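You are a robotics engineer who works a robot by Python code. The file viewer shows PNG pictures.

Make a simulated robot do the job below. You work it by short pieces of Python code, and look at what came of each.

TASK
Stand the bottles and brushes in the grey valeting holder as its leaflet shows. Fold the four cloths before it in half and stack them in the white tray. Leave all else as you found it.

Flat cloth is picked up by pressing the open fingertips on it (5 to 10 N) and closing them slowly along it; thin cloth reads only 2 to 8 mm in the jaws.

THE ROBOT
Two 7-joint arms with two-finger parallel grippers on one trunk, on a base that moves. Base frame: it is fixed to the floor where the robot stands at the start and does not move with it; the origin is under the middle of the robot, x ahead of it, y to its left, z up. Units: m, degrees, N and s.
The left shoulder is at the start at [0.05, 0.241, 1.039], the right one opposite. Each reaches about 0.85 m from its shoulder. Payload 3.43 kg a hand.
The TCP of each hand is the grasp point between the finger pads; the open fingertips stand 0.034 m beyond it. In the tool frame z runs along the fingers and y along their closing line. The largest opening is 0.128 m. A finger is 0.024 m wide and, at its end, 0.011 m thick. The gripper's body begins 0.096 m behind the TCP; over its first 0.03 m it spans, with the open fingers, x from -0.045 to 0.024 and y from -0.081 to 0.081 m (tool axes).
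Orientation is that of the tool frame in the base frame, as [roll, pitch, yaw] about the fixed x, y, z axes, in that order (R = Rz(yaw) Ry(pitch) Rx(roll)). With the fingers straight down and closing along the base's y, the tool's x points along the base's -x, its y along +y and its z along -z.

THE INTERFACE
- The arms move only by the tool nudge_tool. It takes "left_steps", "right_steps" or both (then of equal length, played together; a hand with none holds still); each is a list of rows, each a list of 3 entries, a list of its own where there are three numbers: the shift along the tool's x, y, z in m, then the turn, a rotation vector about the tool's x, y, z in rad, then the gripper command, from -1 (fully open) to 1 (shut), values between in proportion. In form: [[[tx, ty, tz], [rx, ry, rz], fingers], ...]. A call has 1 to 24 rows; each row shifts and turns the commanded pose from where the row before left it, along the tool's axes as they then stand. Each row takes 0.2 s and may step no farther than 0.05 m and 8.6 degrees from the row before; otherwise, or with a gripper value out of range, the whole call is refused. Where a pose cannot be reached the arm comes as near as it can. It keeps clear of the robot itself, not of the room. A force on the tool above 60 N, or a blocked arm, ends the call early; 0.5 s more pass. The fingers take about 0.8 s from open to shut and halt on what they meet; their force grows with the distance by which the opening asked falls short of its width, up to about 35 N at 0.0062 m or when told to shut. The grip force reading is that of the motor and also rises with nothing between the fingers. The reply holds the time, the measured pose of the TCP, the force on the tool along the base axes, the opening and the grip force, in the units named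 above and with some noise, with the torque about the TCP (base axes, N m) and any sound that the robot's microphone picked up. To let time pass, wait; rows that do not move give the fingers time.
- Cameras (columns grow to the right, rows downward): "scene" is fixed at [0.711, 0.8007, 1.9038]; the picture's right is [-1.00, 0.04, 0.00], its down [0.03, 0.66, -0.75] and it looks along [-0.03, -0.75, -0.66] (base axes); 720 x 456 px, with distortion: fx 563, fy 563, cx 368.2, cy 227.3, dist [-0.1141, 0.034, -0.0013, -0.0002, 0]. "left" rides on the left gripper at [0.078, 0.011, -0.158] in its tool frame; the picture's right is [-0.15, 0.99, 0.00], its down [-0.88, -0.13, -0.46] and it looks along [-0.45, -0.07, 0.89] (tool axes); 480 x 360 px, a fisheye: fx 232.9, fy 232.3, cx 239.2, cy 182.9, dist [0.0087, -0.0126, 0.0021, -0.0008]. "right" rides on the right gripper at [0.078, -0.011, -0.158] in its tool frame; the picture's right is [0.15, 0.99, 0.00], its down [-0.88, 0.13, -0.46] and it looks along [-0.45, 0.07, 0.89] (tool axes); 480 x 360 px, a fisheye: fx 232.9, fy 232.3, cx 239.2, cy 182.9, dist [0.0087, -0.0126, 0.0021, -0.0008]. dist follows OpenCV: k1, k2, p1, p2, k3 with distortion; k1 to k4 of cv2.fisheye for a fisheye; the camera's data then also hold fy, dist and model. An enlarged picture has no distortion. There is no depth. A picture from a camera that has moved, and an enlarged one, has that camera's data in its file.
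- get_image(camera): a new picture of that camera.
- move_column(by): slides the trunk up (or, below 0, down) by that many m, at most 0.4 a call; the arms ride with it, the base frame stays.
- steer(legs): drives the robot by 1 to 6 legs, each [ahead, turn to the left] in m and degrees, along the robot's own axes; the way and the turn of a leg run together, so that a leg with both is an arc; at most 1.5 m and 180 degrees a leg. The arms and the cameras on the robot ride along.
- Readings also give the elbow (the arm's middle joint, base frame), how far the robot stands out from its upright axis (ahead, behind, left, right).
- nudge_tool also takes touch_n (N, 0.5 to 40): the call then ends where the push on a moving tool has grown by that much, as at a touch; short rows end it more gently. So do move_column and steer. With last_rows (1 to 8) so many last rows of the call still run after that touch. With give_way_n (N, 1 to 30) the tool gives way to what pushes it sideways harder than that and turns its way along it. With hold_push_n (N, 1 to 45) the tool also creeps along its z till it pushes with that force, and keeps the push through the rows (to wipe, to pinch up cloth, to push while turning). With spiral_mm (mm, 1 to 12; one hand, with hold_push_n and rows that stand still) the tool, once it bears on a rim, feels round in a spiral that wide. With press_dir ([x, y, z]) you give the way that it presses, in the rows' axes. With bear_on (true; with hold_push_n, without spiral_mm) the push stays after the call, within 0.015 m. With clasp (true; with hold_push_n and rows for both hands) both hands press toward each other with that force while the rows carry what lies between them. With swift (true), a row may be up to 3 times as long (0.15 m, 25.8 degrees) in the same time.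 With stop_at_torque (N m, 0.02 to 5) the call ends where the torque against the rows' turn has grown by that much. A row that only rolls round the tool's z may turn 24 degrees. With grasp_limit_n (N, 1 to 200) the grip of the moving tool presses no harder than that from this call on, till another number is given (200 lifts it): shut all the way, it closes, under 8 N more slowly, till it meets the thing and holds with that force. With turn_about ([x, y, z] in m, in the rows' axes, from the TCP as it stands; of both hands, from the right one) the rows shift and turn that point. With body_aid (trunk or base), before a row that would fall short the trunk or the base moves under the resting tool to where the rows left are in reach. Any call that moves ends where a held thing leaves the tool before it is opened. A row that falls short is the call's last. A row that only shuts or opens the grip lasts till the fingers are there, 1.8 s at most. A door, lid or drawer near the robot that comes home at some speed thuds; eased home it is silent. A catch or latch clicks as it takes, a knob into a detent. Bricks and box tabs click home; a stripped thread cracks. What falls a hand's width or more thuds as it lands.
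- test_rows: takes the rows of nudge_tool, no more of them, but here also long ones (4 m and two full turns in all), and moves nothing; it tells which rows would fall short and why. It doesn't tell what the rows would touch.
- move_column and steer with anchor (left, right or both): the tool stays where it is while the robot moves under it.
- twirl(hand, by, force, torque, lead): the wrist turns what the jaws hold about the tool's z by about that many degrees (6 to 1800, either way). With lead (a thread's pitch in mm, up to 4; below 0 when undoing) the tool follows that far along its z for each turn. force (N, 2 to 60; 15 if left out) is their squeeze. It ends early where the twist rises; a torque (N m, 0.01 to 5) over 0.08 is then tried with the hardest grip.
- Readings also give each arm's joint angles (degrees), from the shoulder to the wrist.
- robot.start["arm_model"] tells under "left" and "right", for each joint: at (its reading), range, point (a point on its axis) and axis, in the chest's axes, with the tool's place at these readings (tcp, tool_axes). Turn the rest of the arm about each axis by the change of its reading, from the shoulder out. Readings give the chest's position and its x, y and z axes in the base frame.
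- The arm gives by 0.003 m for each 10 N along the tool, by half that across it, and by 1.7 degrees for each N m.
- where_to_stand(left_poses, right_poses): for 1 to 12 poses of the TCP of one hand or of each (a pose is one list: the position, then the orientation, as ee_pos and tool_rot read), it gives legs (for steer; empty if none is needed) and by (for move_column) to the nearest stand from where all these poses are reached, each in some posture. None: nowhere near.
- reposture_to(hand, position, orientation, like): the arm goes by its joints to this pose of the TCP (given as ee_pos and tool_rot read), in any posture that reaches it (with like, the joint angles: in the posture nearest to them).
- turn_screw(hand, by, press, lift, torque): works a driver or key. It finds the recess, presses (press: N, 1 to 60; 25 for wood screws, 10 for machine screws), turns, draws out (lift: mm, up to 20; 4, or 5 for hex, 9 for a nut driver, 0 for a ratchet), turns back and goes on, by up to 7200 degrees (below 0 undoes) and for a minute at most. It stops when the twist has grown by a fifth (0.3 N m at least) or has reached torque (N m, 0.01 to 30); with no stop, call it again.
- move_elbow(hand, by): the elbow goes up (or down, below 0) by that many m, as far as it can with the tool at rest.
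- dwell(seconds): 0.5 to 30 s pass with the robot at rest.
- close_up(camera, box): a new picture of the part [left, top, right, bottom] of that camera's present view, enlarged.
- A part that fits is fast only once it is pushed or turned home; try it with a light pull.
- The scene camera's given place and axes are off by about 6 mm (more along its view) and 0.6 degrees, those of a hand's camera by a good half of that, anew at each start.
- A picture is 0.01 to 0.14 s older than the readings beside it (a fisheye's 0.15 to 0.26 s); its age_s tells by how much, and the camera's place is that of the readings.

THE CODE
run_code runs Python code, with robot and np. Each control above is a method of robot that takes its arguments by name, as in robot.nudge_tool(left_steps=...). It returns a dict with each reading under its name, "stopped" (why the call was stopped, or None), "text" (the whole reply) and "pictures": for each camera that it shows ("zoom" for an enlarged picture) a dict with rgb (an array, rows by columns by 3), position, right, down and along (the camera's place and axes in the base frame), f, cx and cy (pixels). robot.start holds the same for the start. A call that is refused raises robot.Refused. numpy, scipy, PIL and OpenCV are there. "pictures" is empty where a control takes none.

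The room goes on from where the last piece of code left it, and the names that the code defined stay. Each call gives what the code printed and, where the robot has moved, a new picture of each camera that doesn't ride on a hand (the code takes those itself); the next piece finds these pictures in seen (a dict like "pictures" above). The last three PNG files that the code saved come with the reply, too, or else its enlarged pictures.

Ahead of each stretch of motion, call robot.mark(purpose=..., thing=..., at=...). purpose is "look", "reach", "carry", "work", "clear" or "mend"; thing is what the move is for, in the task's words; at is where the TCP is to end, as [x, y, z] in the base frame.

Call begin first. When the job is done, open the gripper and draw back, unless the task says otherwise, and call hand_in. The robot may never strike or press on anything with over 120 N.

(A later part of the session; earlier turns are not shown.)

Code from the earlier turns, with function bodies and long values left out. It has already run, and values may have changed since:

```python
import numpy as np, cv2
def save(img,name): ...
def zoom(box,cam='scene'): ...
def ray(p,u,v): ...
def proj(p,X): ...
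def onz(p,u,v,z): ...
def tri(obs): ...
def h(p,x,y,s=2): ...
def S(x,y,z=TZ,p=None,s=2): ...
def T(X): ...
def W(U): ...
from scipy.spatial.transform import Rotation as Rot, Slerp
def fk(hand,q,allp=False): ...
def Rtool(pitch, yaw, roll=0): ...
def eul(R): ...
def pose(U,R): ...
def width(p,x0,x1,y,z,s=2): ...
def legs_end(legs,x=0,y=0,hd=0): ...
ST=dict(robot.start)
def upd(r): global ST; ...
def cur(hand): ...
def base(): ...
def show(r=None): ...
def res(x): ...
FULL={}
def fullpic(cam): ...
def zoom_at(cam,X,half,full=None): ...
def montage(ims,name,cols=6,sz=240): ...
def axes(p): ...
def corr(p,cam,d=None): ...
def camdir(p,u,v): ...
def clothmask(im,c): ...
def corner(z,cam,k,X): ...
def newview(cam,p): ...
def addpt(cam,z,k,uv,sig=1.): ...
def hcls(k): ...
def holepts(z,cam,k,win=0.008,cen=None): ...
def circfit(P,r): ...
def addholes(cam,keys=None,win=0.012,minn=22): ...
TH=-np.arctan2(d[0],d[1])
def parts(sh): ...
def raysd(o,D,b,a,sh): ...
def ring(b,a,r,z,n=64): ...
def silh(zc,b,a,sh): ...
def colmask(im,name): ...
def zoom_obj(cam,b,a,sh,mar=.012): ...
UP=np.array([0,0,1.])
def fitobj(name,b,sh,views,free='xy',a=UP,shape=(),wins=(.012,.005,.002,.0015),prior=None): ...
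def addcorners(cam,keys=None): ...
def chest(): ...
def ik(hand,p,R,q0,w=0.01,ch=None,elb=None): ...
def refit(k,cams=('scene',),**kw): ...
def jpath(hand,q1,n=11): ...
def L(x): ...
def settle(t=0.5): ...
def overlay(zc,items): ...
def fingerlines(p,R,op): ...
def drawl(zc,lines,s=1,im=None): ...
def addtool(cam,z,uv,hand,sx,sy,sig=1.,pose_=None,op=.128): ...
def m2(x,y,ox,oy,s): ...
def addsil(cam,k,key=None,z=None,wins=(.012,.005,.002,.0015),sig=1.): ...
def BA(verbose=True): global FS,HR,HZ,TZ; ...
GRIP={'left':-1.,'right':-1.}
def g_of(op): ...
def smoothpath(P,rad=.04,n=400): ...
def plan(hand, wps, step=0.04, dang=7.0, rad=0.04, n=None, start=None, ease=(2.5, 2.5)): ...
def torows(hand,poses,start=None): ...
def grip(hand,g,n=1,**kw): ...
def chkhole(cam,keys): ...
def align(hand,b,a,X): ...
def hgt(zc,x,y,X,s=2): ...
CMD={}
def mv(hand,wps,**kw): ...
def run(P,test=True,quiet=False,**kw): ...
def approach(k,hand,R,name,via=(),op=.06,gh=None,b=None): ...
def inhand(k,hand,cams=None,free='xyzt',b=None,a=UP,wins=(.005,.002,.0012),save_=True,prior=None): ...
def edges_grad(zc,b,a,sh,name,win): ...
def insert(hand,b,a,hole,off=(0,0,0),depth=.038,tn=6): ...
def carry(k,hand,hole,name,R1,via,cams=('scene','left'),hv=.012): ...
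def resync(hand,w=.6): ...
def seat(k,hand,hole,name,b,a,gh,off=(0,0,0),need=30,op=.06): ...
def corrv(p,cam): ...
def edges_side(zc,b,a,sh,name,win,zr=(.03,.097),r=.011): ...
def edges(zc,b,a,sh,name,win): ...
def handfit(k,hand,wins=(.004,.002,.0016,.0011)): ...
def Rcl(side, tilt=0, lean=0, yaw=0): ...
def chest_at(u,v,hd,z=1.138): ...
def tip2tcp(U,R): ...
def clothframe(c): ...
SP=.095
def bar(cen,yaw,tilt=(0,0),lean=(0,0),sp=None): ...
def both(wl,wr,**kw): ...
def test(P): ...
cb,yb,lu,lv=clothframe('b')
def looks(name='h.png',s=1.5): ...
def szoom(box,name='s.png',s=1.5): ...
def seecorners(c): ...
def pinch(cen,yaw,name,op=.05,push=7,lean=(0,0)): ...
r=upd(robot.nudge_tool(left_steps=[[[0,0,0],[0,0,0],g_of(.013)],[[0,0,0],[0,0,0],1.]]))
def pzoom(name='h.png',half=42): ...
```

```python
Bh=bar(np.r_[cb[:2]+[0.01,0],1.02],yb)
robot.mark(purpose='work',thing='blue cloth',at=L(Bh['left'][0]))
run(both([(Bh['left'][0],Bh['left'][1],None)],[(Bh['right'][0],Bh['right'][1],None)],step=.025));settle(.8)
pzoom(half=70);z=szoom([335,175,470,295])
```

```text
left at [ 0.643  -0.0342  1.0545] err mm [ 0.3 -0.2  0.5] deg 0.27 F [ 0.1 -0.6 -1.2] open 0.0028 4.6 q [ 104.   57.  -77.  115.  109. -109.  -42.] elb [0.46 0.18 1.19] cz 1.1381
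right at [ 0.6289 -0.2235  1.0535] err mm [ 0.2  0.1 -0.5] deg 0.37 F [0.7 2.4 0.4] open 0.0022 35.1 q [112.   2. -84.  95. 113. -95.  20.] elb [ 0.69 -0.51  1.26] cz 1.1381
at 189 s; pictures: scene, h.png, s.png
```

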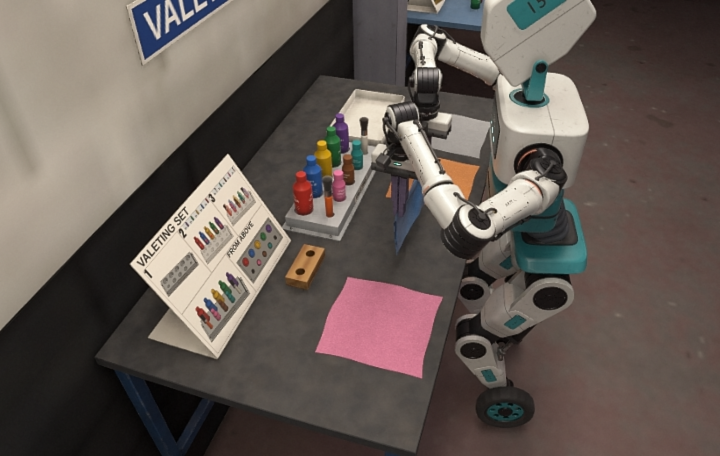

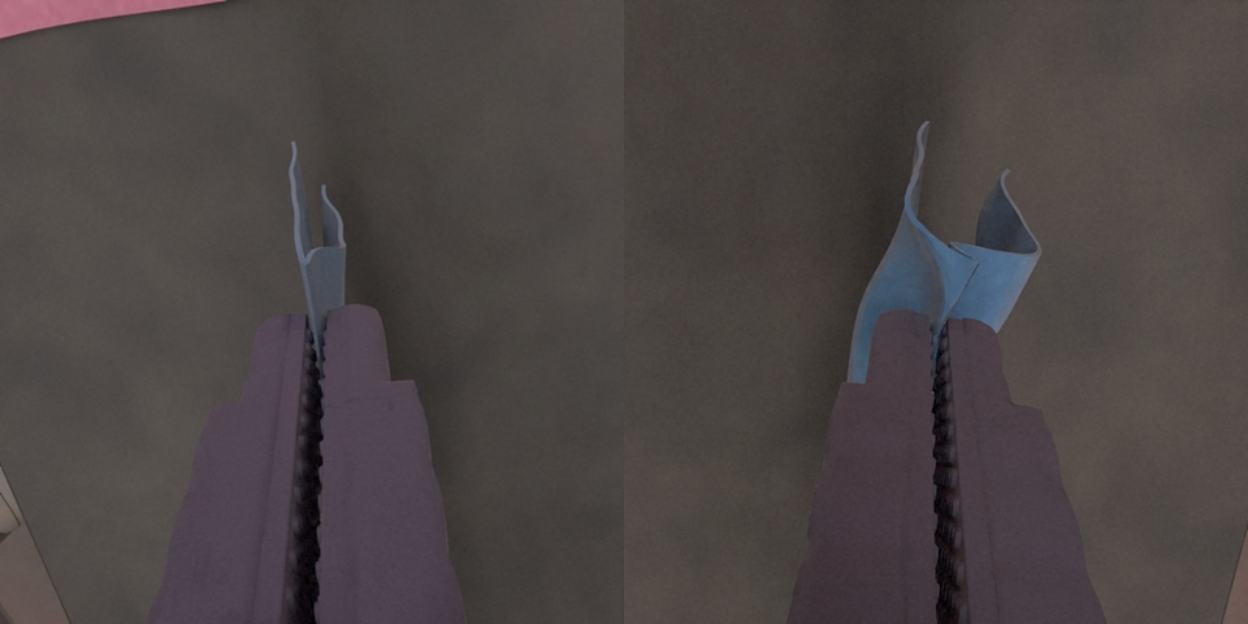

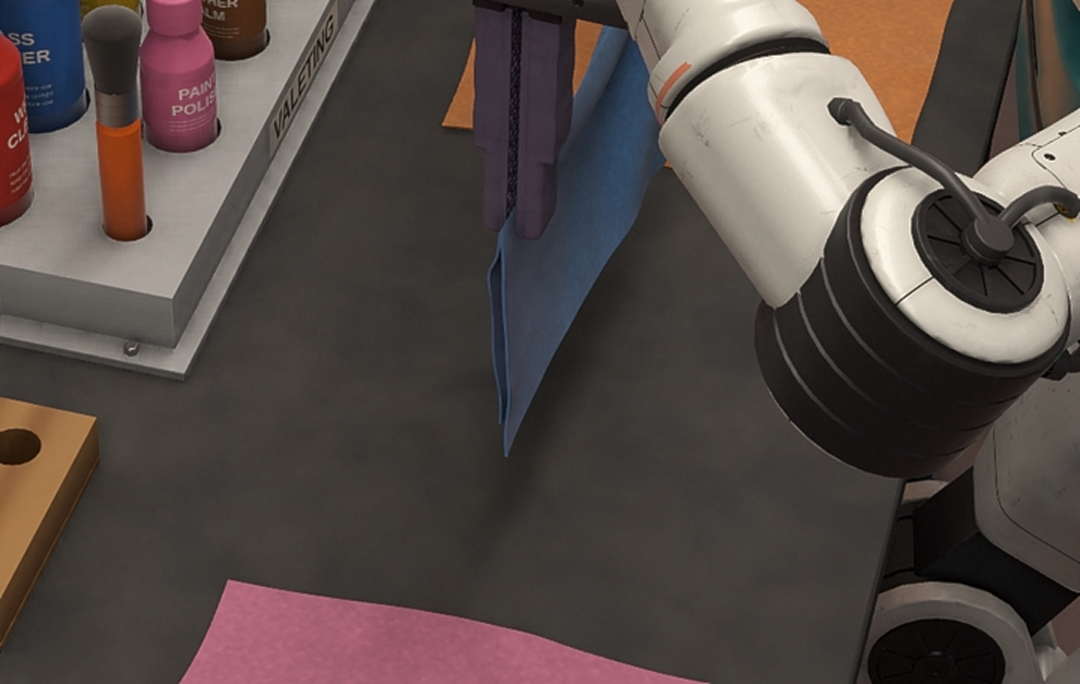

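```python
z=corr(zoom([440,150,620,330]),'scene');c0=np.array([.1218,-.4219,0]);A0=Rot.from_euler('z',-12.44,degrees=True).as_matrix()
for zz in[.66,.68,.70,.72,.74]:
    print(zz,[(A0.T@(S(x,y,zz,z)-c0)).round(3)[:2].tolist() for x,y in[(1115,670),(1050,372),(775,680)]])
def ikc(hand,p,R,ch,q0=None):
    q0=q0 if q0 is not None else ST[hand+'_joint angles'];return ik(hand,p,R,q0,ch=ch,w=.02)
for u0,v0,hd in[(.317,-.346,-24),(.317,-.346,-30),(.345,-.365,-24)]:
    ch=chest_at(u0,v0,hd);print('stand',u0,v0,hd)
    for nm,cen,tl,ln in[('via',[.76,-.72,1.02],(20,20),(-8,0)),('far',[1.0,-.722,.975],(42,45),(-10,0)),('far',[1.0,-.722,.975],(45,45),(0,0)),('near',[.89,-.722,.856],(30,30),(0,0)),('grey',[.625,-.722,.842],(0,0),(0,0)),('orange',[.626,-.43,.842],(0,0),(0,0))]:
        B=bar(cen,0,tl,ln);o=[]
        for hh in B:
            q,e,el,wr=ikc(hh,*B[hh],ch);o.append('%s e%.0f'%(q.round().astype(int),e*1e3))
        print('  ',nm,tl,ln,*o)
```

```text
0.66 [[-0.21, 0.063], [-0.209, -0.217], [-0.006, 0.105]]
0.68 [[-0.202, 0.083], [-0.2, -0.193], [-0.001, 0.124]]
0.7 [[-0.193, 0.103], [-0.192, -0.168], [0.004, 0.144]]
0.72 [[-0.185, 0.123], [-0.184, -0.143], [0.009, 0.164]]
0.74 [[-0.177, 0.144], [-0.175, -0.118], [0.014, 0.183]]
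stand 0.317 -0.346 -24
   via (20, 20) (-8, 0) [107  -2 -86  76  84 -93  10] e0 [106  46 -89  83  95 -84 -76] e0
   far (42, 45) (-10, 0) [ 97  -1 -97  52  60 -70 -10] e0 [ 93  17 -89  37  94 -48 -96] e0
   far (45, 45) (0, 0) [  98  -14 -104   34   64  -75  -12] e0 [ 93  17 -89  37  94 -48 -96] e0
   near (30, 30) (0, 0) [  89   -9 -100   52   65  -80    0] e0 [ 89  31 -97  62  89 -53 -82] e0
   grey (0, 0) (0, 0) [ 88 -10 -92  75  88 -88  19] e0 [  96   56 -102   99   92  -82  -72] e0
   orange (0, 0) (0, 0) [ 81  43 -88 139  83 -92  30] e0 [  96   21 -101  114   92  -80  -22] e0
stand 0.317 -0.346 -30
   via (20, 20) (-8, 0) [106   6 -86  83  84 -96  15] e0 [105  36 -89  76  95 -83 -79] e0
   far (42, 45) (-10, 0) [ 96  10 -94  63  56 -75  -6] e0 [  92   -4  -83    8  101  -50 -114] e4
   far (45, 45) (0, 0) [  98   -1 -101   50   59  -80   -5] e0 [  92   -4  -83    8  101  -50 -114] e4
   near (30, 30) (0, 0) [ 89   1 -98  63  63 -84   5] e0 [ 87  19 -95  50  91 -54 -89] e0
   grey (0, 0) (0, 0) [ 87  -3 -91  82  87 -88  24] e0 [  95   46 -101   92   93  -82  -75] e0
   orange (0, 0) (0, 0) [ 81  50 -88 144  83 -92  34] e0 [  96   14 -100  108   92  -80  -27] e0
stand 0.345 -0.365 -24
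   via (20, 20) (-8, 0) [107   0 -85  85  85 -95  16] e0 [106  50 -88  93  94 -85 -71] e0
   far (42, 45) (-10, 0) [ 97   5 -94  66  56 -76  -4] e0 [ 94  25 -93  55  88 -46 -82] e0
   far (45, 45) (0, 0) [  99   -5 -101   53   59  -81   -3] e0 [ 94  25 -93  55  88 -46 -82] e0
   near (30, 30) (0, 0) [ 89  -4 -98  65  62 -85   7] e0 [  91   37 -100   74   85  -52  -73] e0
   grey (0, 0) (0, 0) [ 87  -9 -92  83  87 -88  26] e0 [  96   60 -103  107   91  -82  -68] e0
   orange (0, 0) (0, 0) [ 79  43 -87 144  82 -94  35] e4 [  96   20 -101  119   91  -80  -15] e0
at 189 s; pictures: 636_zoom.png
```

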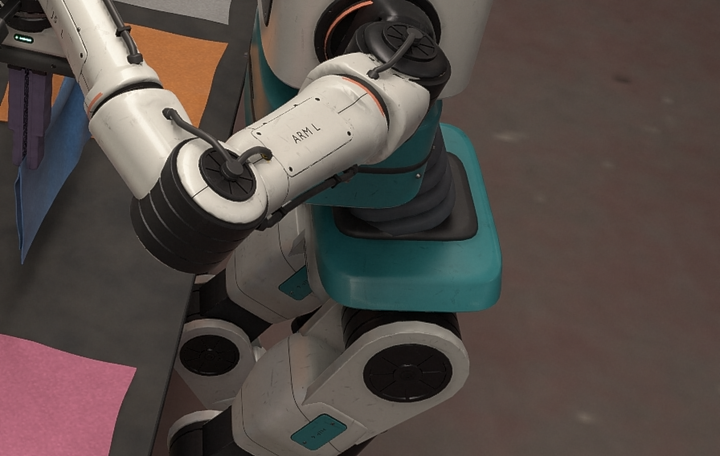

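```python
def drive(legs):
    c0,A0=chest();rel={hd:(A0.T@(CMD[hd][0]-c0),A0.T@CMD[hd][1]) for hd in CMD}
    r=upd(robot.steer(legs=legs));print('cut',r.get('cut short'),r['stopped']);settle()
    c,A=chest()
    for hd in CMD: CMD[hd]=(c+A@rel[hd][0],A@rel[hd][1]);resync(hd,.3)
    show()
TV=-.722
robot.mark(purpose='carry',thing='blue cloth',at=L(bar([.892,TV,.856],0,(24,24))['left'][0]))
drive([[0,-34.5]])
looks()
B1=bar([.765,TV+.03,1.02],-3,(15,15),(-5,0));B2=bar([1.0,TV,1.005],0,(42,44),(-7,0))
PP=both([(B1['left'][0],B1['left'][1],None),(B2['left'][0],B2['left'][1],None)],[(B1['right'][0],B1['right'][1],None),(B2['right'][0],B2['right'][1],None)],rad=.1,step=.035)
test(PP)
for (a_,Ra,_),(b_,Rb_,_) in zip(PP['left'],PP['right']): print(T(a_+Ra[:,2]*.034).round(3),T(b_+Rb_[:,2]*.034).round(3),np.linalg.norm(a_+Ra[:,2]*.034-b_-Rb_[:,2]*.034).round(3))
```

```text
cut None stopped in leg 1: the robot was blocked (the scanner: something stands in the base's way); the commanded pose is now the measured one
stopped None clock 195.3 base [ 0.317  -0.3462  1.1381] -17.258919915720337
left [ 0.7504 -0.2213  1.0541] pitch 89.9 yaw 148.0 F [0.6, -0.9, -1.4] M [0.13, 0.25, 0.19] open 0.0028 4.4 q [104.3, 56.6, -77.2, 115.1, 108.5, -108.7, -42.3] elb [0.6816 0.0531 1.189 ]
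right [ 0.6503 -0.3822  1.0533] pitch 89.6 yaw -155.6 F [1.4, 1.3, 0.4] M [-0.22, 0.19, 0.01] open 0.0022 34.8 q [112.2, 2.2, -83.9, 94.9, 113.1, -94.9, 19.5] elb [ 0.5696 -0.6691  1.257 ]
{'left_steps': 20, 'right_steps': 20} left hand would fall short: row 19, 20 (row 19: the arm would meet the robot's body; short by 0.012 m and 2.0 degrees; no clear posture reaches the last pose from here; it does with the base 0.3 m ahead and 0.0 to the left and the trunk moved by -0.3; it does with the tool turned by [-12.0, -7.0, -6.0] degrees about the base axes; with body_aid the robot looks for a place from which the rows are in reach)
[ 0.751 -0.234  1.02 ] [ 0.654 -0.395  1.019] 0.189
[ 0.752 -0.258  1.02 ] [ 0.661 -0.422  1.019] 0.187
[ 0.754 -0.289  1.02 ] [ 0.67  -0.455  1.019] 0.186
[ 0.755 -0.32   1.02 ] [ 0.679 -0.488  1.019] 0.184
[ 0.757 -0.351  1.02 ] [ 0.688 -0.521  1.019] 0.183
[ 0.759 -0.382  1.02 ] [ 0.697 -0.554  1.019] 0.183
[ 0.76  -0.413  1.02 ] [ 0.706 -0.586  1.019] 0.182
[ 0.762 -0.443  1.02 ] [ 0.715 -0.619  1.019] 0.182
[ 0.764 -0.474  1.02 ] [ 0.724 -0.652  1.02 ] 0.183
[ 0.765 -0.505  1.02 ] [ 0.732 -0.685  1.02 ] 0.183
[ 0.771 -0.535  1.019] [ 0.743 -0.717  1.02 ] 0.184
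[ 0.784 -0.563  1.018] [ 0.76  -0.746  1.019] 0.185
[ 0.806 -0.586  1.017] [ 0.785 -0.771  1.017] 0.186
[ 0.834 -0.601  1.015] [ 0.816 -0.788  1.015] 0.188
[ 0.865 -0.609  1.013] [ 0.851 -0.798  1.013] 0.189
[ 0.898 -0.614  1.011] [ 0.886 -0.803  1.011] 0.189
[ 0.93  -0.618  1.009] [ 0.922 -0.807  1.009] 0.19
[ 0.962 -0.622  1.007] [ 0.958 -0.812  1.007] 0.19
[ 0.987 -0.625  1.006] [ 0.986 -0.815  1.006] 0.19
[ 1.    -0.627  1.005] [ 1.    -0.817  1.005] 0.19
at 195 s; pictures: scene, h.png
```

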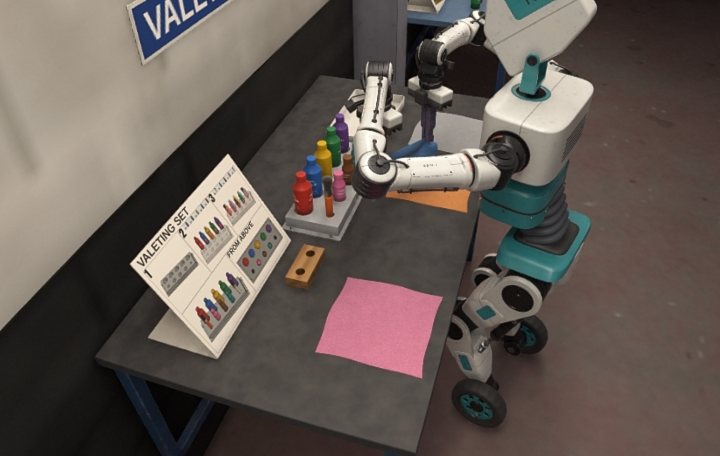

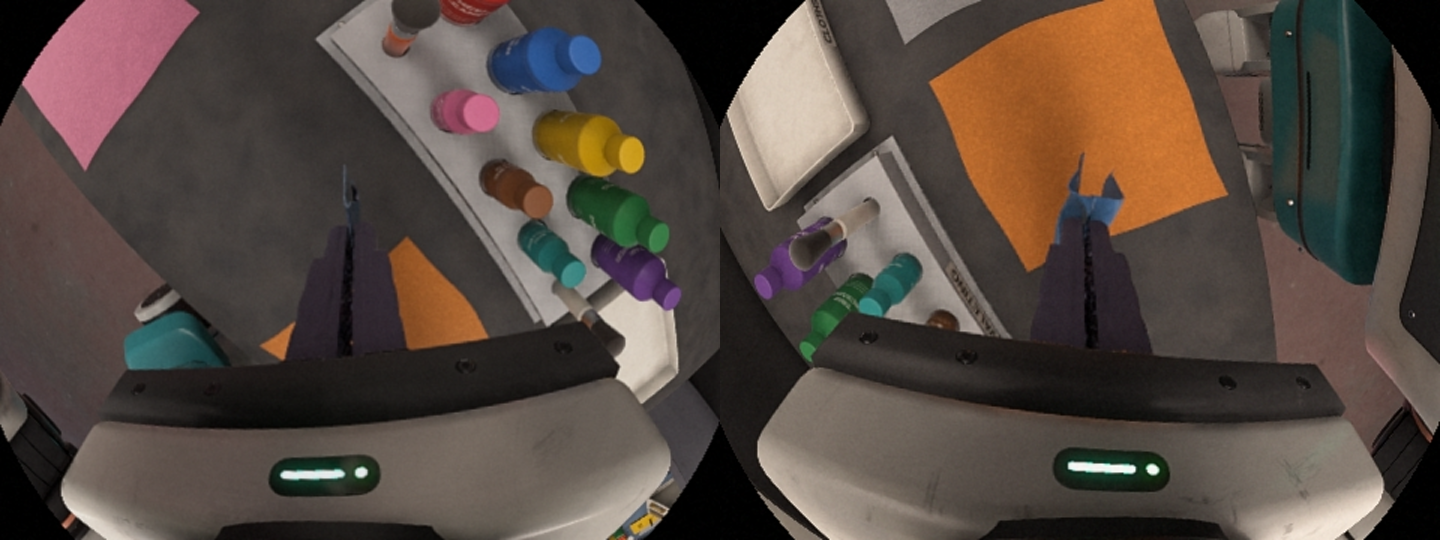

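```python
ch=chest()
for i in(16,17,18): print(i,ikc('left',*PP['left'][i][:2],ch)[0].round())
def wts(items):
    Lp=[];Rp=[]
    for cen,yaw,tl,ln in items:
        B=bar(cen,yaw,tl,ln);Lp.append(L(B['left'][0])+L(eul(B['left'][1])));Rp.append(L(B['right'][0])+L(eul(B['right'][1])))
    r=robot.where_to_stand(left_poses=Lp,right_poses=Rp)
    if r.get('legs') is None: print(r['text']);return
    c,A=chest();x,y,hd=legs_end(r['legs'],c[0],c[1],np.degrees(np.arctan2(A[1,0],A[0,0])));print(r['legs'],r['by'],'->',T([x,y,0]),hd-np.degrees(TH))
far=([1.0,TV,.975],0,(44,44),(0,0));near=([.892,TV,.856],0,(24,24),(0,0));gr=([.625,-.722,.842],-2,(0,0),(0,0));og=([.626,-.43,.842],0,(0,0),(0,0));pk=([.625,.17,.842],0,(0,0),(0,0))
wts([far,near]);wts([far,near,gr]);wts([far,near,gr,og]);wts([pk])
z=szoom([420,190,620,440])
z=zoom([60,170,190,270],'left');save(cv2.resize((255*(z['rgb']/255.)**.6).astype(np.uint8),None,fx=1.5,fy=1.5),'h.png')
```

```text
16 [104. -13. -95.  44.  75. -79. -17.]
17 [102. -16. -97.  37.  73. -74. -19.]
18 [ 101.  -19. -100.   29.   73.  -70.  -22.]
[[0.0, -76.0], [0.3092, 0.0], [0.0, 91.0]] 0.0 -> [ 0.2994 -0.6549  0.    ] -2.258919915720341
[[0.0, -78.7], [0.3824, 0.0], [0.0, 93.7]] 0.0 -> [ 0.2773 -0.7265  0.    ] -2.258919915720355
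[[0.0, -90.0], [0.3, 0.0], [0.0, 105.0]] 0.0 -> [ 0.228  -0.6327  0.    ] -2.258919915720327
[[0.0, -76.0], [-0.3092, 0.0], [0.0, 91.0]] 0.0 -> [ 0.3346 -0.0375  0.    ] -2.258919915720341
at 195 s; pictures: scene, s.png, h.png
```

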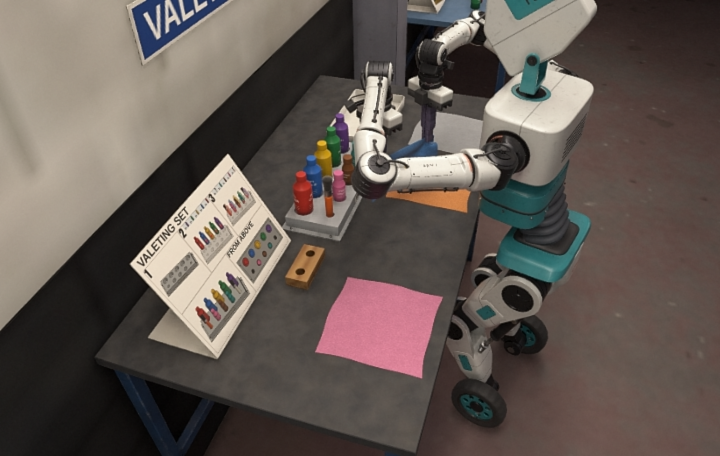

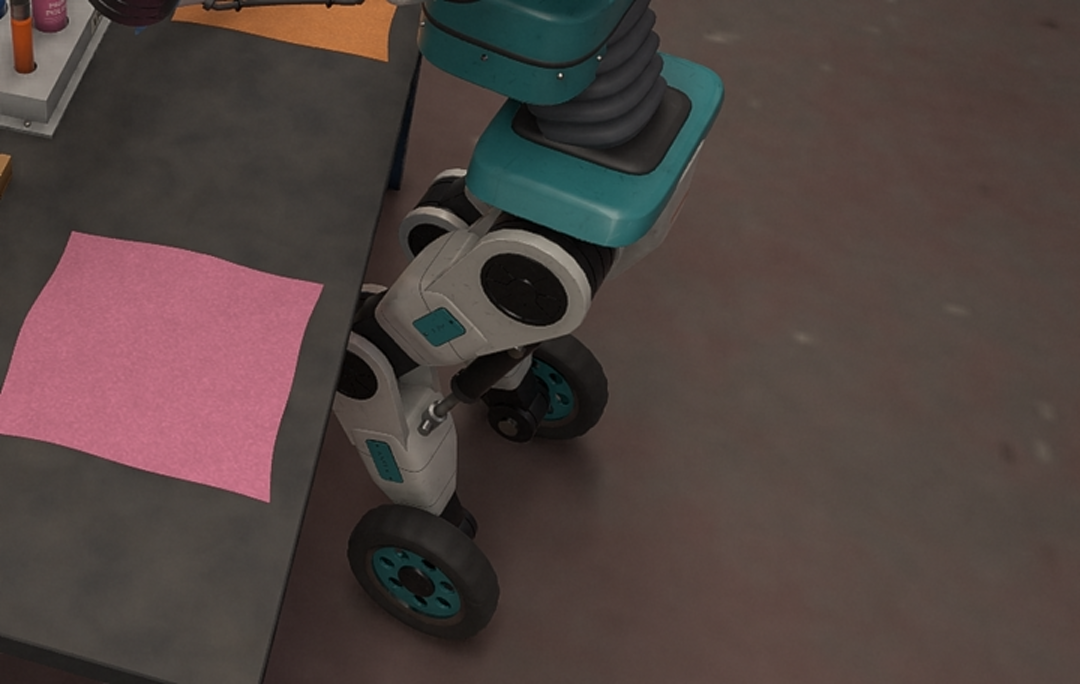

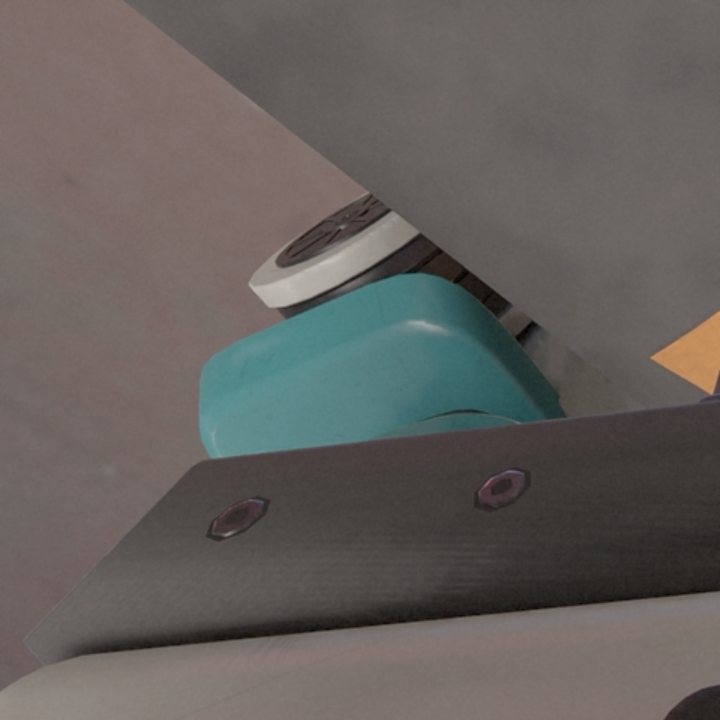

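```python
settle(1.5)
robot.mark(purpose='carry',thing='blue cloth',at=L(bar([.892,TV,.856],0,(24,24))['left'][0]))
drive([[0,-7.2]])
B1=bar([.765,TV+.03,1.02],-3,(15,15),(-3,0));B2=bar([1.0,TV,1.005],0,(43,45),(-5,0))
PP=both([(B1['left'][0],B1['left'][1],None),(B2['left'][0],B2['left'][1],None)],[(B1['right'][0],B1['right'][1],None),(B2['right'][0],B2['right'][1],None)],rad=.1,step=.035)
test(PP)
```

```text
cut None stopped in leg 1: the robot was blocked (the scanner: something stands in the base's way); the commanded pose is now the measured one
stopped None clock 199.3 base [ 0.317  -0.3462  1.1381] -17.360916182117464
left [ 0.7505 -0.222   1.0541] pitch 89.9 yaw 147.9 F [0.5, -1.1, -1.3] M [0.16, 0.24, 0.19] open 0.0028 4.4 q [104.3, 56.6, -77.2, 115.1, 108.5, -108.7, -42.3] elb [0.6819 0.0521 1.189 ]
right [ 0.6502 -0.3827  1.0533] pitch 89.6 yaw -155.7 F [1.4, 1.3, 0.4] M [-0.22, 0.19, 0.0] open 0.0022 34.9 q [112.2, 2.2, -83.9, 94.9, 113.1, -94.9, 19.5] elb [ 0.5687 -0.6695  1.257 ]
{'left_steps': 20, 'right_steps': 20} left hand would fall short: row 18, 19, 20 (row 18: the arm would meet the robot's body; short by 0.01 m and 1.0 degrees; no clear posture reaches the last pose from here; it does with the base 0.3 m ahead and 0.0 to the left and the trunk moved by -0.3; it does with the tool turned by [-12.0, -7.0, -7.0] degrees about the base axes; with body_aid the robot looks for a place from which the rows are in reach)
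at 199 s; pictures: scene
```

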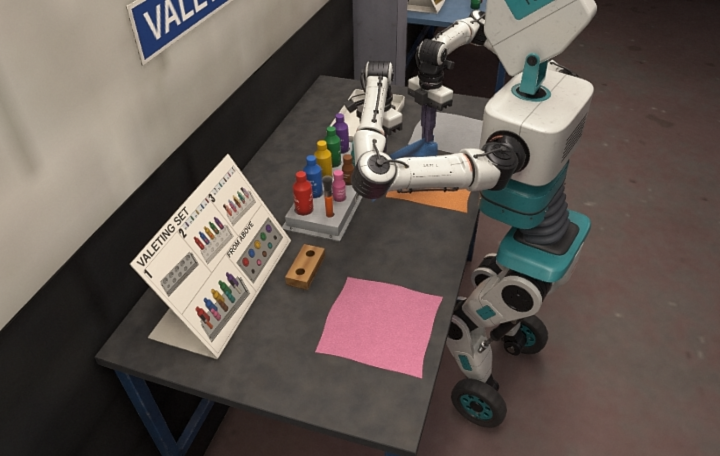

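```python
b0,h0=base()
legs=[[-.12,0.],[0.,float(-88-h0)],[.165,0.],[float(.08*np.radians(78)),78.]]
print(legs_end(legs,b0[0],b0[1],h0))
robot.mark(purpose='carry',thing='blue cloth',at=L(bar([.892,TV,.856],0,(24,24))['left'][0]))
drive(legs);looks()
```

```text
(np.float64(0.27427510487560325), np.float64(-0.5512943115810536), np.float64(-10.000000000000002))
cut None None
stopped None clock 208.8 base [ 0.2785 -0.5529  1.1381] -7.613470683979296
left [ 0.6852 -0.3576  1.0538] pitch 89.8 yaw 157.6 F [1.4, -0.3, -1.8] M [-0.18, 0.42, 0.04] open 0.0028 4.5 q [104.2, 56.5, -77.1, 115.1, 108.4, -108.7, -42.3] elb [ 0.5716 -0.0984  1.188 ]
right [ 0.6131 -0.5323  1.0533] pitch 89.6 yaw -145.7 F [-0.2, 1.5, -0.5] M [-0.11, -0.25, 0.08] open 0.0022 35.3 q [112.1, 2.2, -83.8, 94.9, 113.0, -94.9, 19.3] elb [ 0.5816 -0.8286  1.257 ]
at 209 s; pictures: scene, h.png
```

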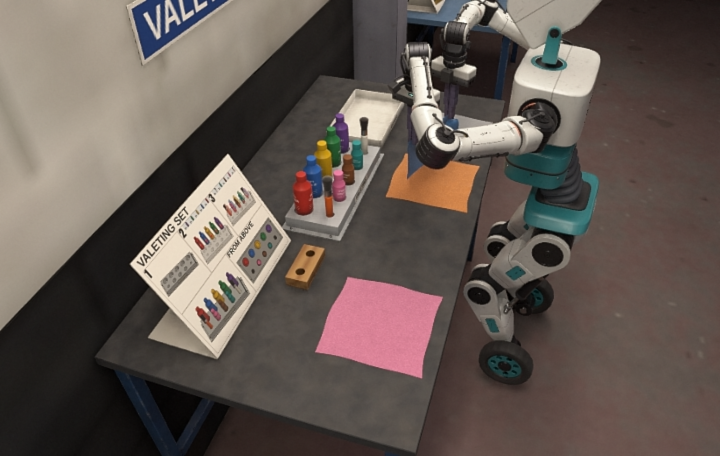

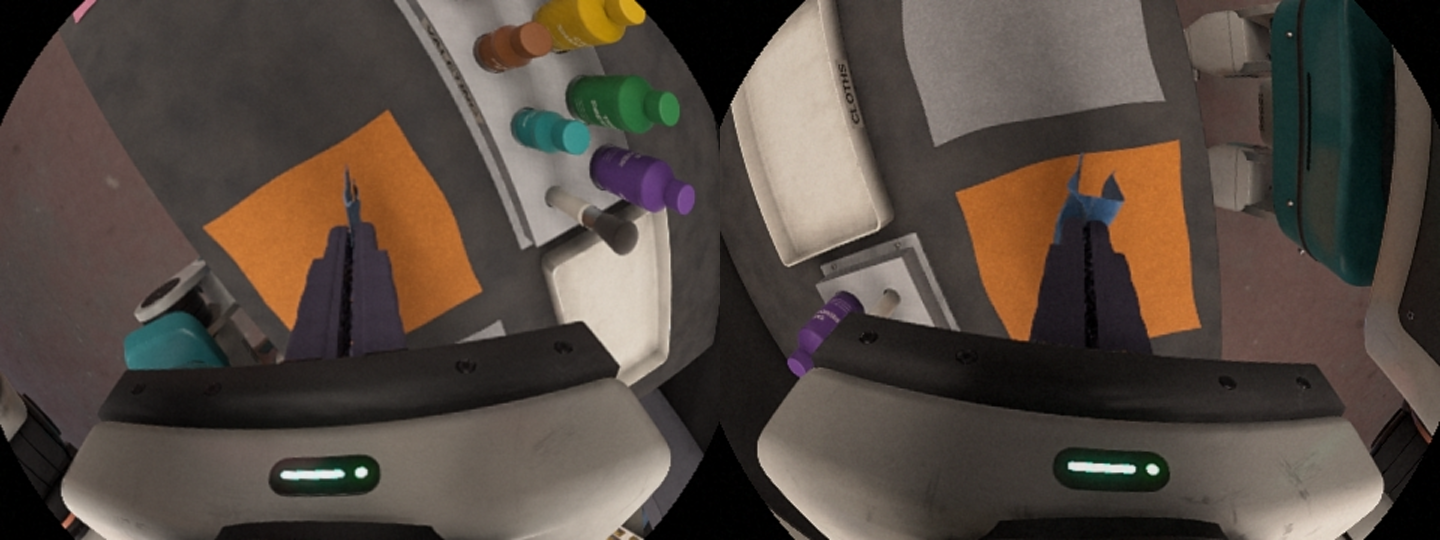

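```python
def rect(u0,u1,v0,v1,z,n=12):
    c=np.array([[u0,v0,z],[u1,v0,z],[u1,v1,z],[u0,v1,z],[u0,v0,z]]);return W(np.concatenate([np.linspace(c[i],c[i+1],n) for i in range(4)]))
TR=[rect(.84,1.038,-.885,-.56,.875)]
fullpic('scene');ZT=zoom([315,80,420,155]);a_=drawl(corr(ZT,'scene'),TR,1.5);save(a_,'s.png')
ims=[]
for hd,box in[('left',[350,130,460,270]),('right',[0,0,125,190])]:
    fullpic(hd);z=zoom(box,hd);ims.append(drawl(corr(z,hd),TR,1.5))
save(np.concatenate(ims,1),'h.png')
def barstate():
    t={hd:T(CMD[hd][0]+CMD[hd][1][:,2]*.034) for hd in CMD};d=t['left']-t['right']
    return (t['left']+t['right'])/2,np.degrees(np.arctan2(-d[0],d[1])),np.linalg.norm(d)/2
def barplan(wps,s0,step=.03,rad=.08,ease=(2.5,2.5),g=None):
    # wps: (centre, yaw, (tiltL,tiltR), (leanL,leanR)); s0: start tilt and lean
    c0,y0,sp0=barstate();P,s,kn=smoothpath([c0]+[w[0] for w in wps],rad)
    V=np.array([[y0,*s0[0],*s0[1]]]+[[w[1],*w[2],*w[3]] for w in wps],float)
    Vs=np.stack([np.interp(s,kn,V[:,k]) for k in range(5)],1)
    dp=np.linalg.norm(np.diff(P,axis=0),axis=1)+abs(np.diff(Vs[:,0]))*np.pi/180*.1+abs(np.diff(Vs[:,1]))*np.pi/180*.034;da=np.linalg.norm(np.diff(Vs[:,:3],axis=0),axis=1)
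    c=np.r_[0,np.cumsum(np.maximum(dp/step,da/7)+1e-9)];n=1
    prof=lambda m:np.minimum(1,np.minimum((np.arange(m)+1)/ease[0],(m-np.arange(m))/ease[1]))
    while prof(n).sum()<c[-1]: n+=1
    w=np.cumsum(prof(n));si=np.interp(w/w[-1]*c[-1],c,s);B0=bar(c0,y0,*s0,sp=sp0);out={'left':[],'right':[]}
    for x in si:
        cen=np.array([np.interp(x,s,P[:,k]) for k in range(3)]);v=[np.interp(x,s,Vs[:,k]) for k in range(5)];B=bar(cen,v[0],v[1:3],v[3:5],sp=sp0+(SP-sp0)*x)
        for hd in out:
            dR=Rot.from_matrix(CMD[hd][1]@B0[hd][1].T).as_rotvec()*(1-x)
            out[hd].append((B[hd][0]+(CMD[hd][0]-B0[hd][0])*(1-x),Rot.from_rotvec(dR).as_matrix()@B[hd][1],GRIP[hd] if g is None else g))
    return out
print(barstate())
Z0=((0,0),(0,0))
PP=barplan([([.755,TV+.03,1.02],-3,(15,15),(0,0)),([1.0,TV,1.005],0,(43,43),(0,0))],Z0,step=.04,rad=.11);test(PP)
for (a_,Ra,_),(b_,Rb_,_) in zip(PP['left'],PP['right']): print(T(a_+Ra[:,2]*.034).round(3),T(b_+Rb_[:,2]*.034).round(3))
```

```text
(array([ 0.6491, -0.445 ,  1.0196]), np.float64(-22.45779888450015), np.float64(0.09455946452234566))
{'left_steps': 16, 'right_steps': 16} every row is in reach
[ 0.689 -0.369  1.02 ] [ 0.62  -0.545  1.019]
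[ 0.696 -0.393  1.02 ] [ 0.633 -0.571  1.019]
[ 0.706 -0.422  1.02 ] [ 0.651 -0.603  1.019]
[ 0.715 -0.452  1.02 ] [ 0.668 -0.635  1.02 ]
[ 0.724 -0.481  1.02 ] [ 0.685 -0.667  1.02 ]
[ 0.734 -0.511  1.02 ] [ 0.703 -0.698  1.02 ]
[ 0.747 -0.539  1.02 ] [ 0.724 -0.727  1.019]
[ 0.765 -0.564  1.019] [ 0.75  -0.753  1.019]
[ 0.789 -0.584  1.018] [ 0.78  -0.774  1.018]
[ 0.821 -0.6    1.016] [ 0.813 -0.789  1.016]
[ 0.855 -0.609  1.014] [ 0.848 -0.798  1.014]
[ 0.889 -0.613  1.012] [ 0.884 -0.803  1.012]
[ 0.924 -0.618  1.01 ] [ 0.921 -0.807  1.01 ]
[ 0.958 -0.622  1.008] [ 0.957 -0.812  1.008]
[ 0.986 -0.625  1.006] [ 0.986 -0.815  1.006]
[ 1.    -0.627  1.005] [ 1.    -0.817  1.005]
at 209 s; pictures: scene, s.png, h.png
```

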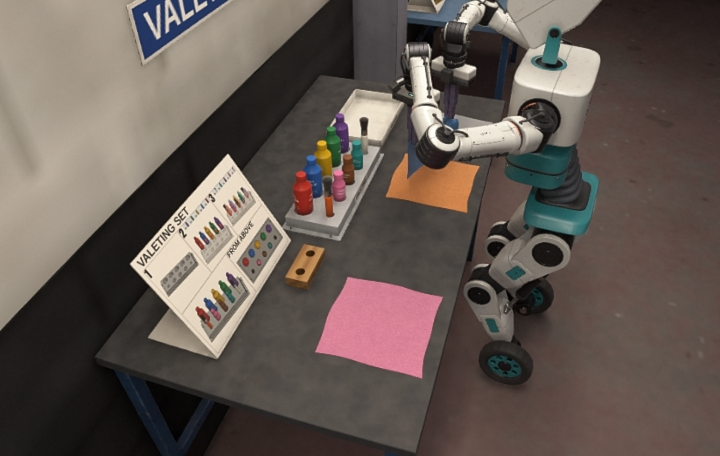

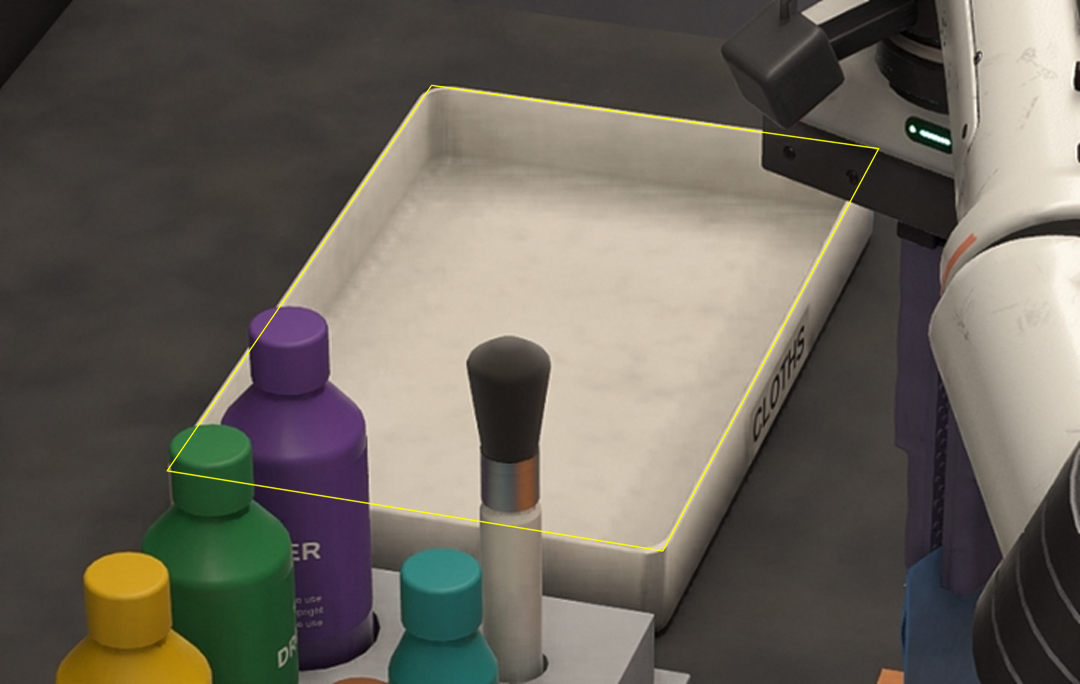

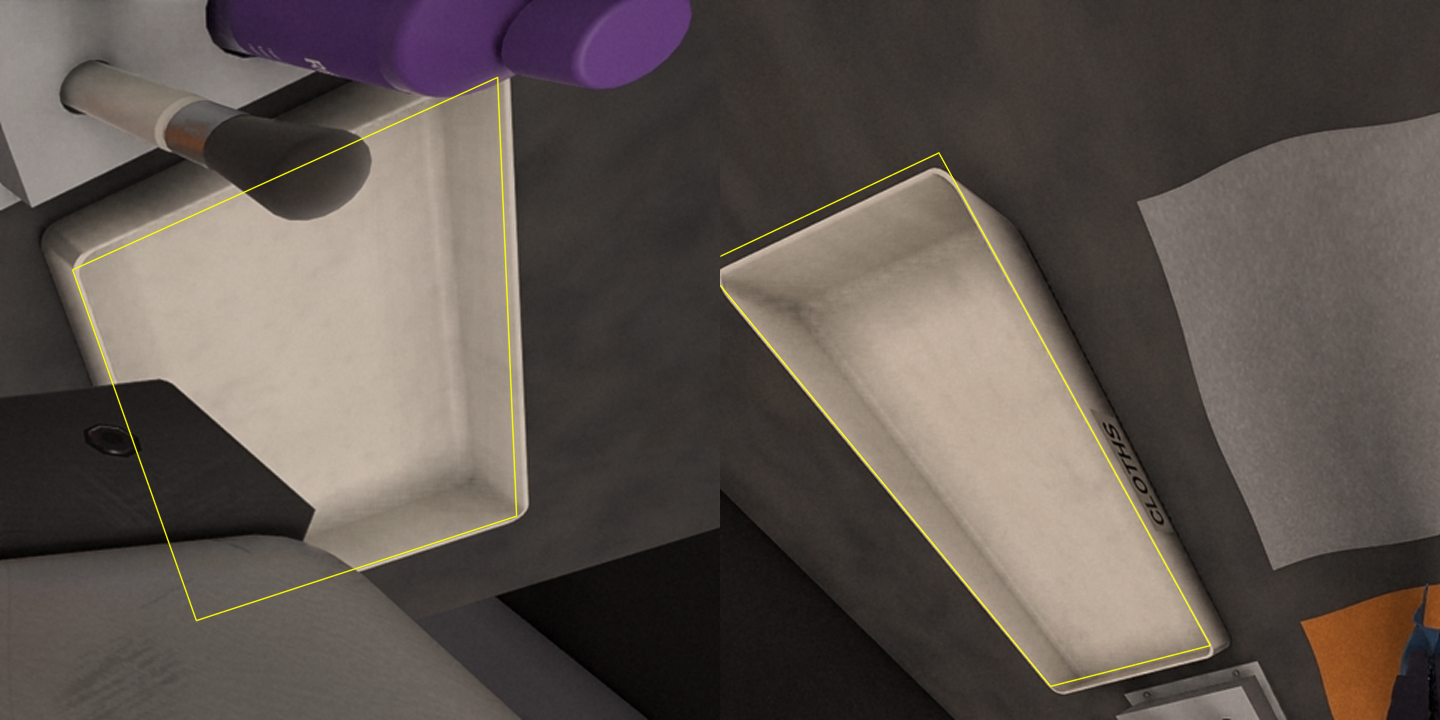

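```python
TV=-.717
PP=barplan([([.755,TV+.03,1.02],-3,(15,15),(0,0)),([1.0,TV,1.008],0,(42,42),(0,0))],Z0,step=.04,rad=.11)
robot.mark(purpose='carry',thing='blue cloth',at=L(bar([.892,TV,.856],0,(24,24))['left'][0]))
run(PP);settle(.8)
for hd in CMD: resync(hd,.3)
looks();z=szoom([300,60,420,160])
```

```text
{'stops so far': 2}
left at [ 0.9766 -0.6224  1.0329] err mm [-0.7 -0.4 -0.4] deg 0.33 F [ 0.  -0.6 -0.9] open 0.0028 4.4 q [102.   3. -96.  58.  65. -72. -22.] elb [ 0.66 -0.37  1.2 ] cz 1.1381
right at [ 0.9782 -0.811   1.0331] err mm [ 0.9  1.  -0.2] deg 0.30 F [-1.9  1.9 -1.1] open 0.0022 35.8 q [ 98.  27. -90.  67.  71. -61. -52.] elb [ 0.56 -0.96  1.18] cz 1.1381
at 214 s; pictures: scene, h.png, s.png
```

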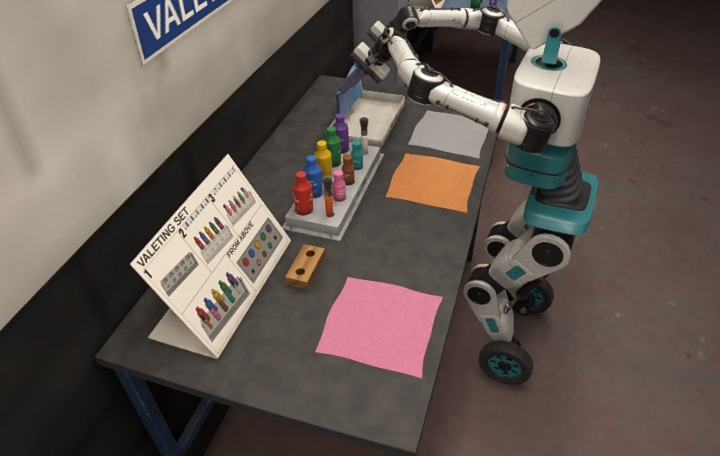

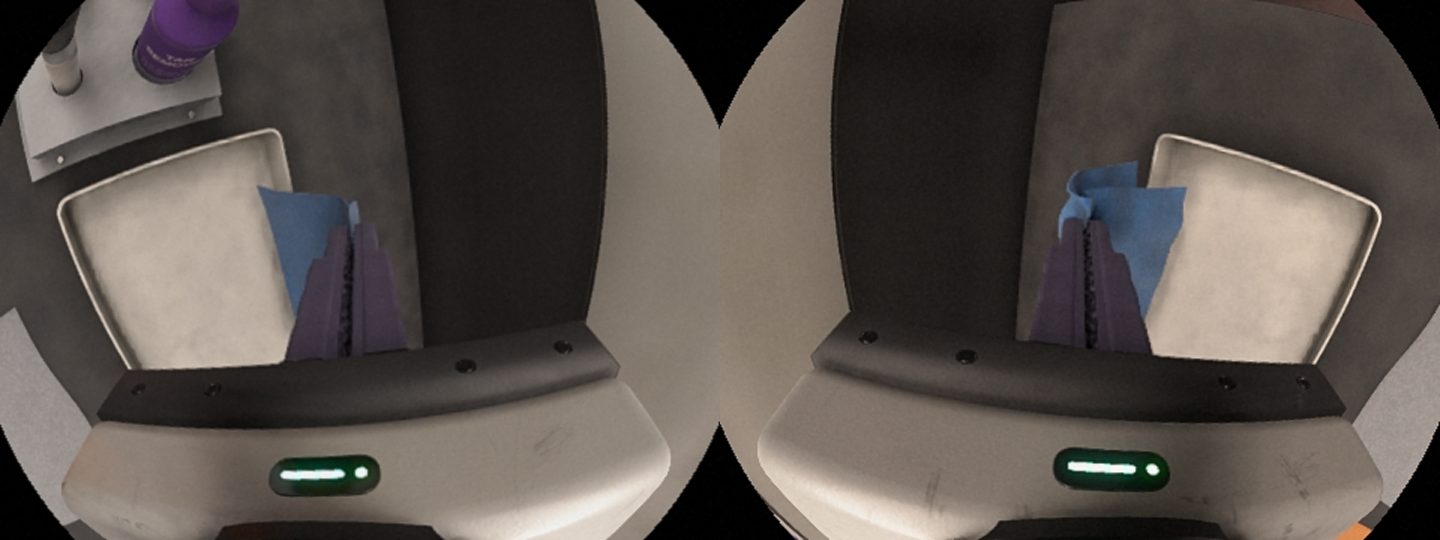

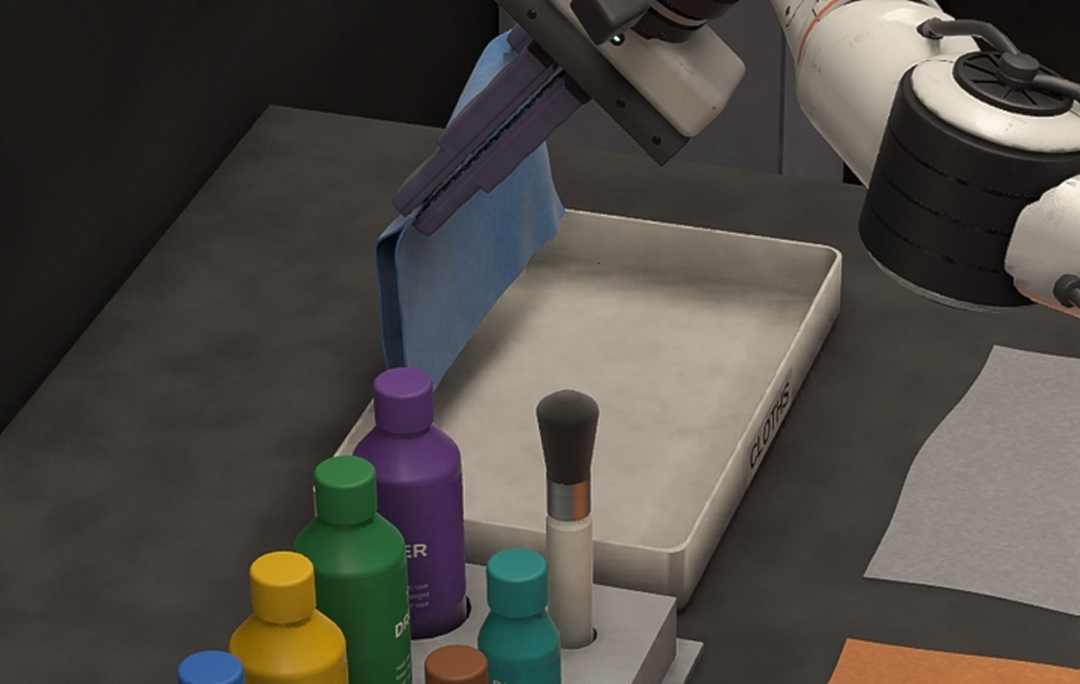

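```python
rc=corr(FULL['right'],'right');lc=corr(FULL['left'],'left');zc=corr(z,'scene')
X,e=tri([h(rc,1186-720,186,1.5),h(zc,565,209,1.5)]);print('near right corner',T(X),e)
for nm,(c_,x,y) in dict(farR=(rc,1137-720,161),nearL=(lc,258,185)).items():
    print(nm,[T(S(x,y,zz,c_,1.5)).round(3).tolist() for zz in(.89,.9,.91)])
```

```text
near right corner [ 0.9902 -0.841   0.8995] [0.0002, 0.0002]
farR [[1.045, -0.848, 0.89], [1.039, -0.849, 0.9], [1.033, -0.851, 0.91]]
nearL [[1.0, -0.591, 0.89], [0.996, -0.59, 0.9], [0.991, -0.588, 0.91]]
at 214 s; pictures: none, as the robot has not moved
```

```python
def laypath(dz=0.,u0=.997,u1=.882,tv=None,s0=((42,42),(0,0))):
    tv=tv or TV
    return barplan([([u0,tv,.958+dz],0,(40,40),(0,0)),([u0-.05,tv,.915+dz],0,(32,32),(0,0)),([u1+.016,tv,.863+dz],0,(22,22),(0,0)),([u1,tv,.856+dz],0,(20,20),(0,0))],s0,step=.014,rad=[.012,.03,.012],ease=(2,2))
PP=laypath();test(PP)
robot.mark(purpose='carry',thing='blue cloth',at=L(PP['left'][-1][0]))
run(PP);settle(.8)
looks();z=szoom([315,70,420,155])
```

```text
{'left_steps': 17, 'right_steps': 17} every row is in reach
{'stops so far': 2}
left at [ 0.8704 -0.6224  0.8876] err mm [-0.  -0.4 -0.3] deg 0.11 F [ 2.7 -1.7 -1. ] open 0.0028 4.3 q [ 91.   6. -98.  69.  74. -77. -17.] elb [ 0.67 -0.35  1.14] cz 1.1386
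right at [ 0.8706 -0.8122  0.8877] err mm [ 0.3 -0.2 -0.2] deg 0.13 F [0.5 1.7 0.9] open 0.0022 35.0 q [ 90.  33. -94.  80.  77. -70. -48.] elb [ 0.54 -0.98  1.13] cz 1.1386
at 219 s; pictures: scene, h.png, s.png
```

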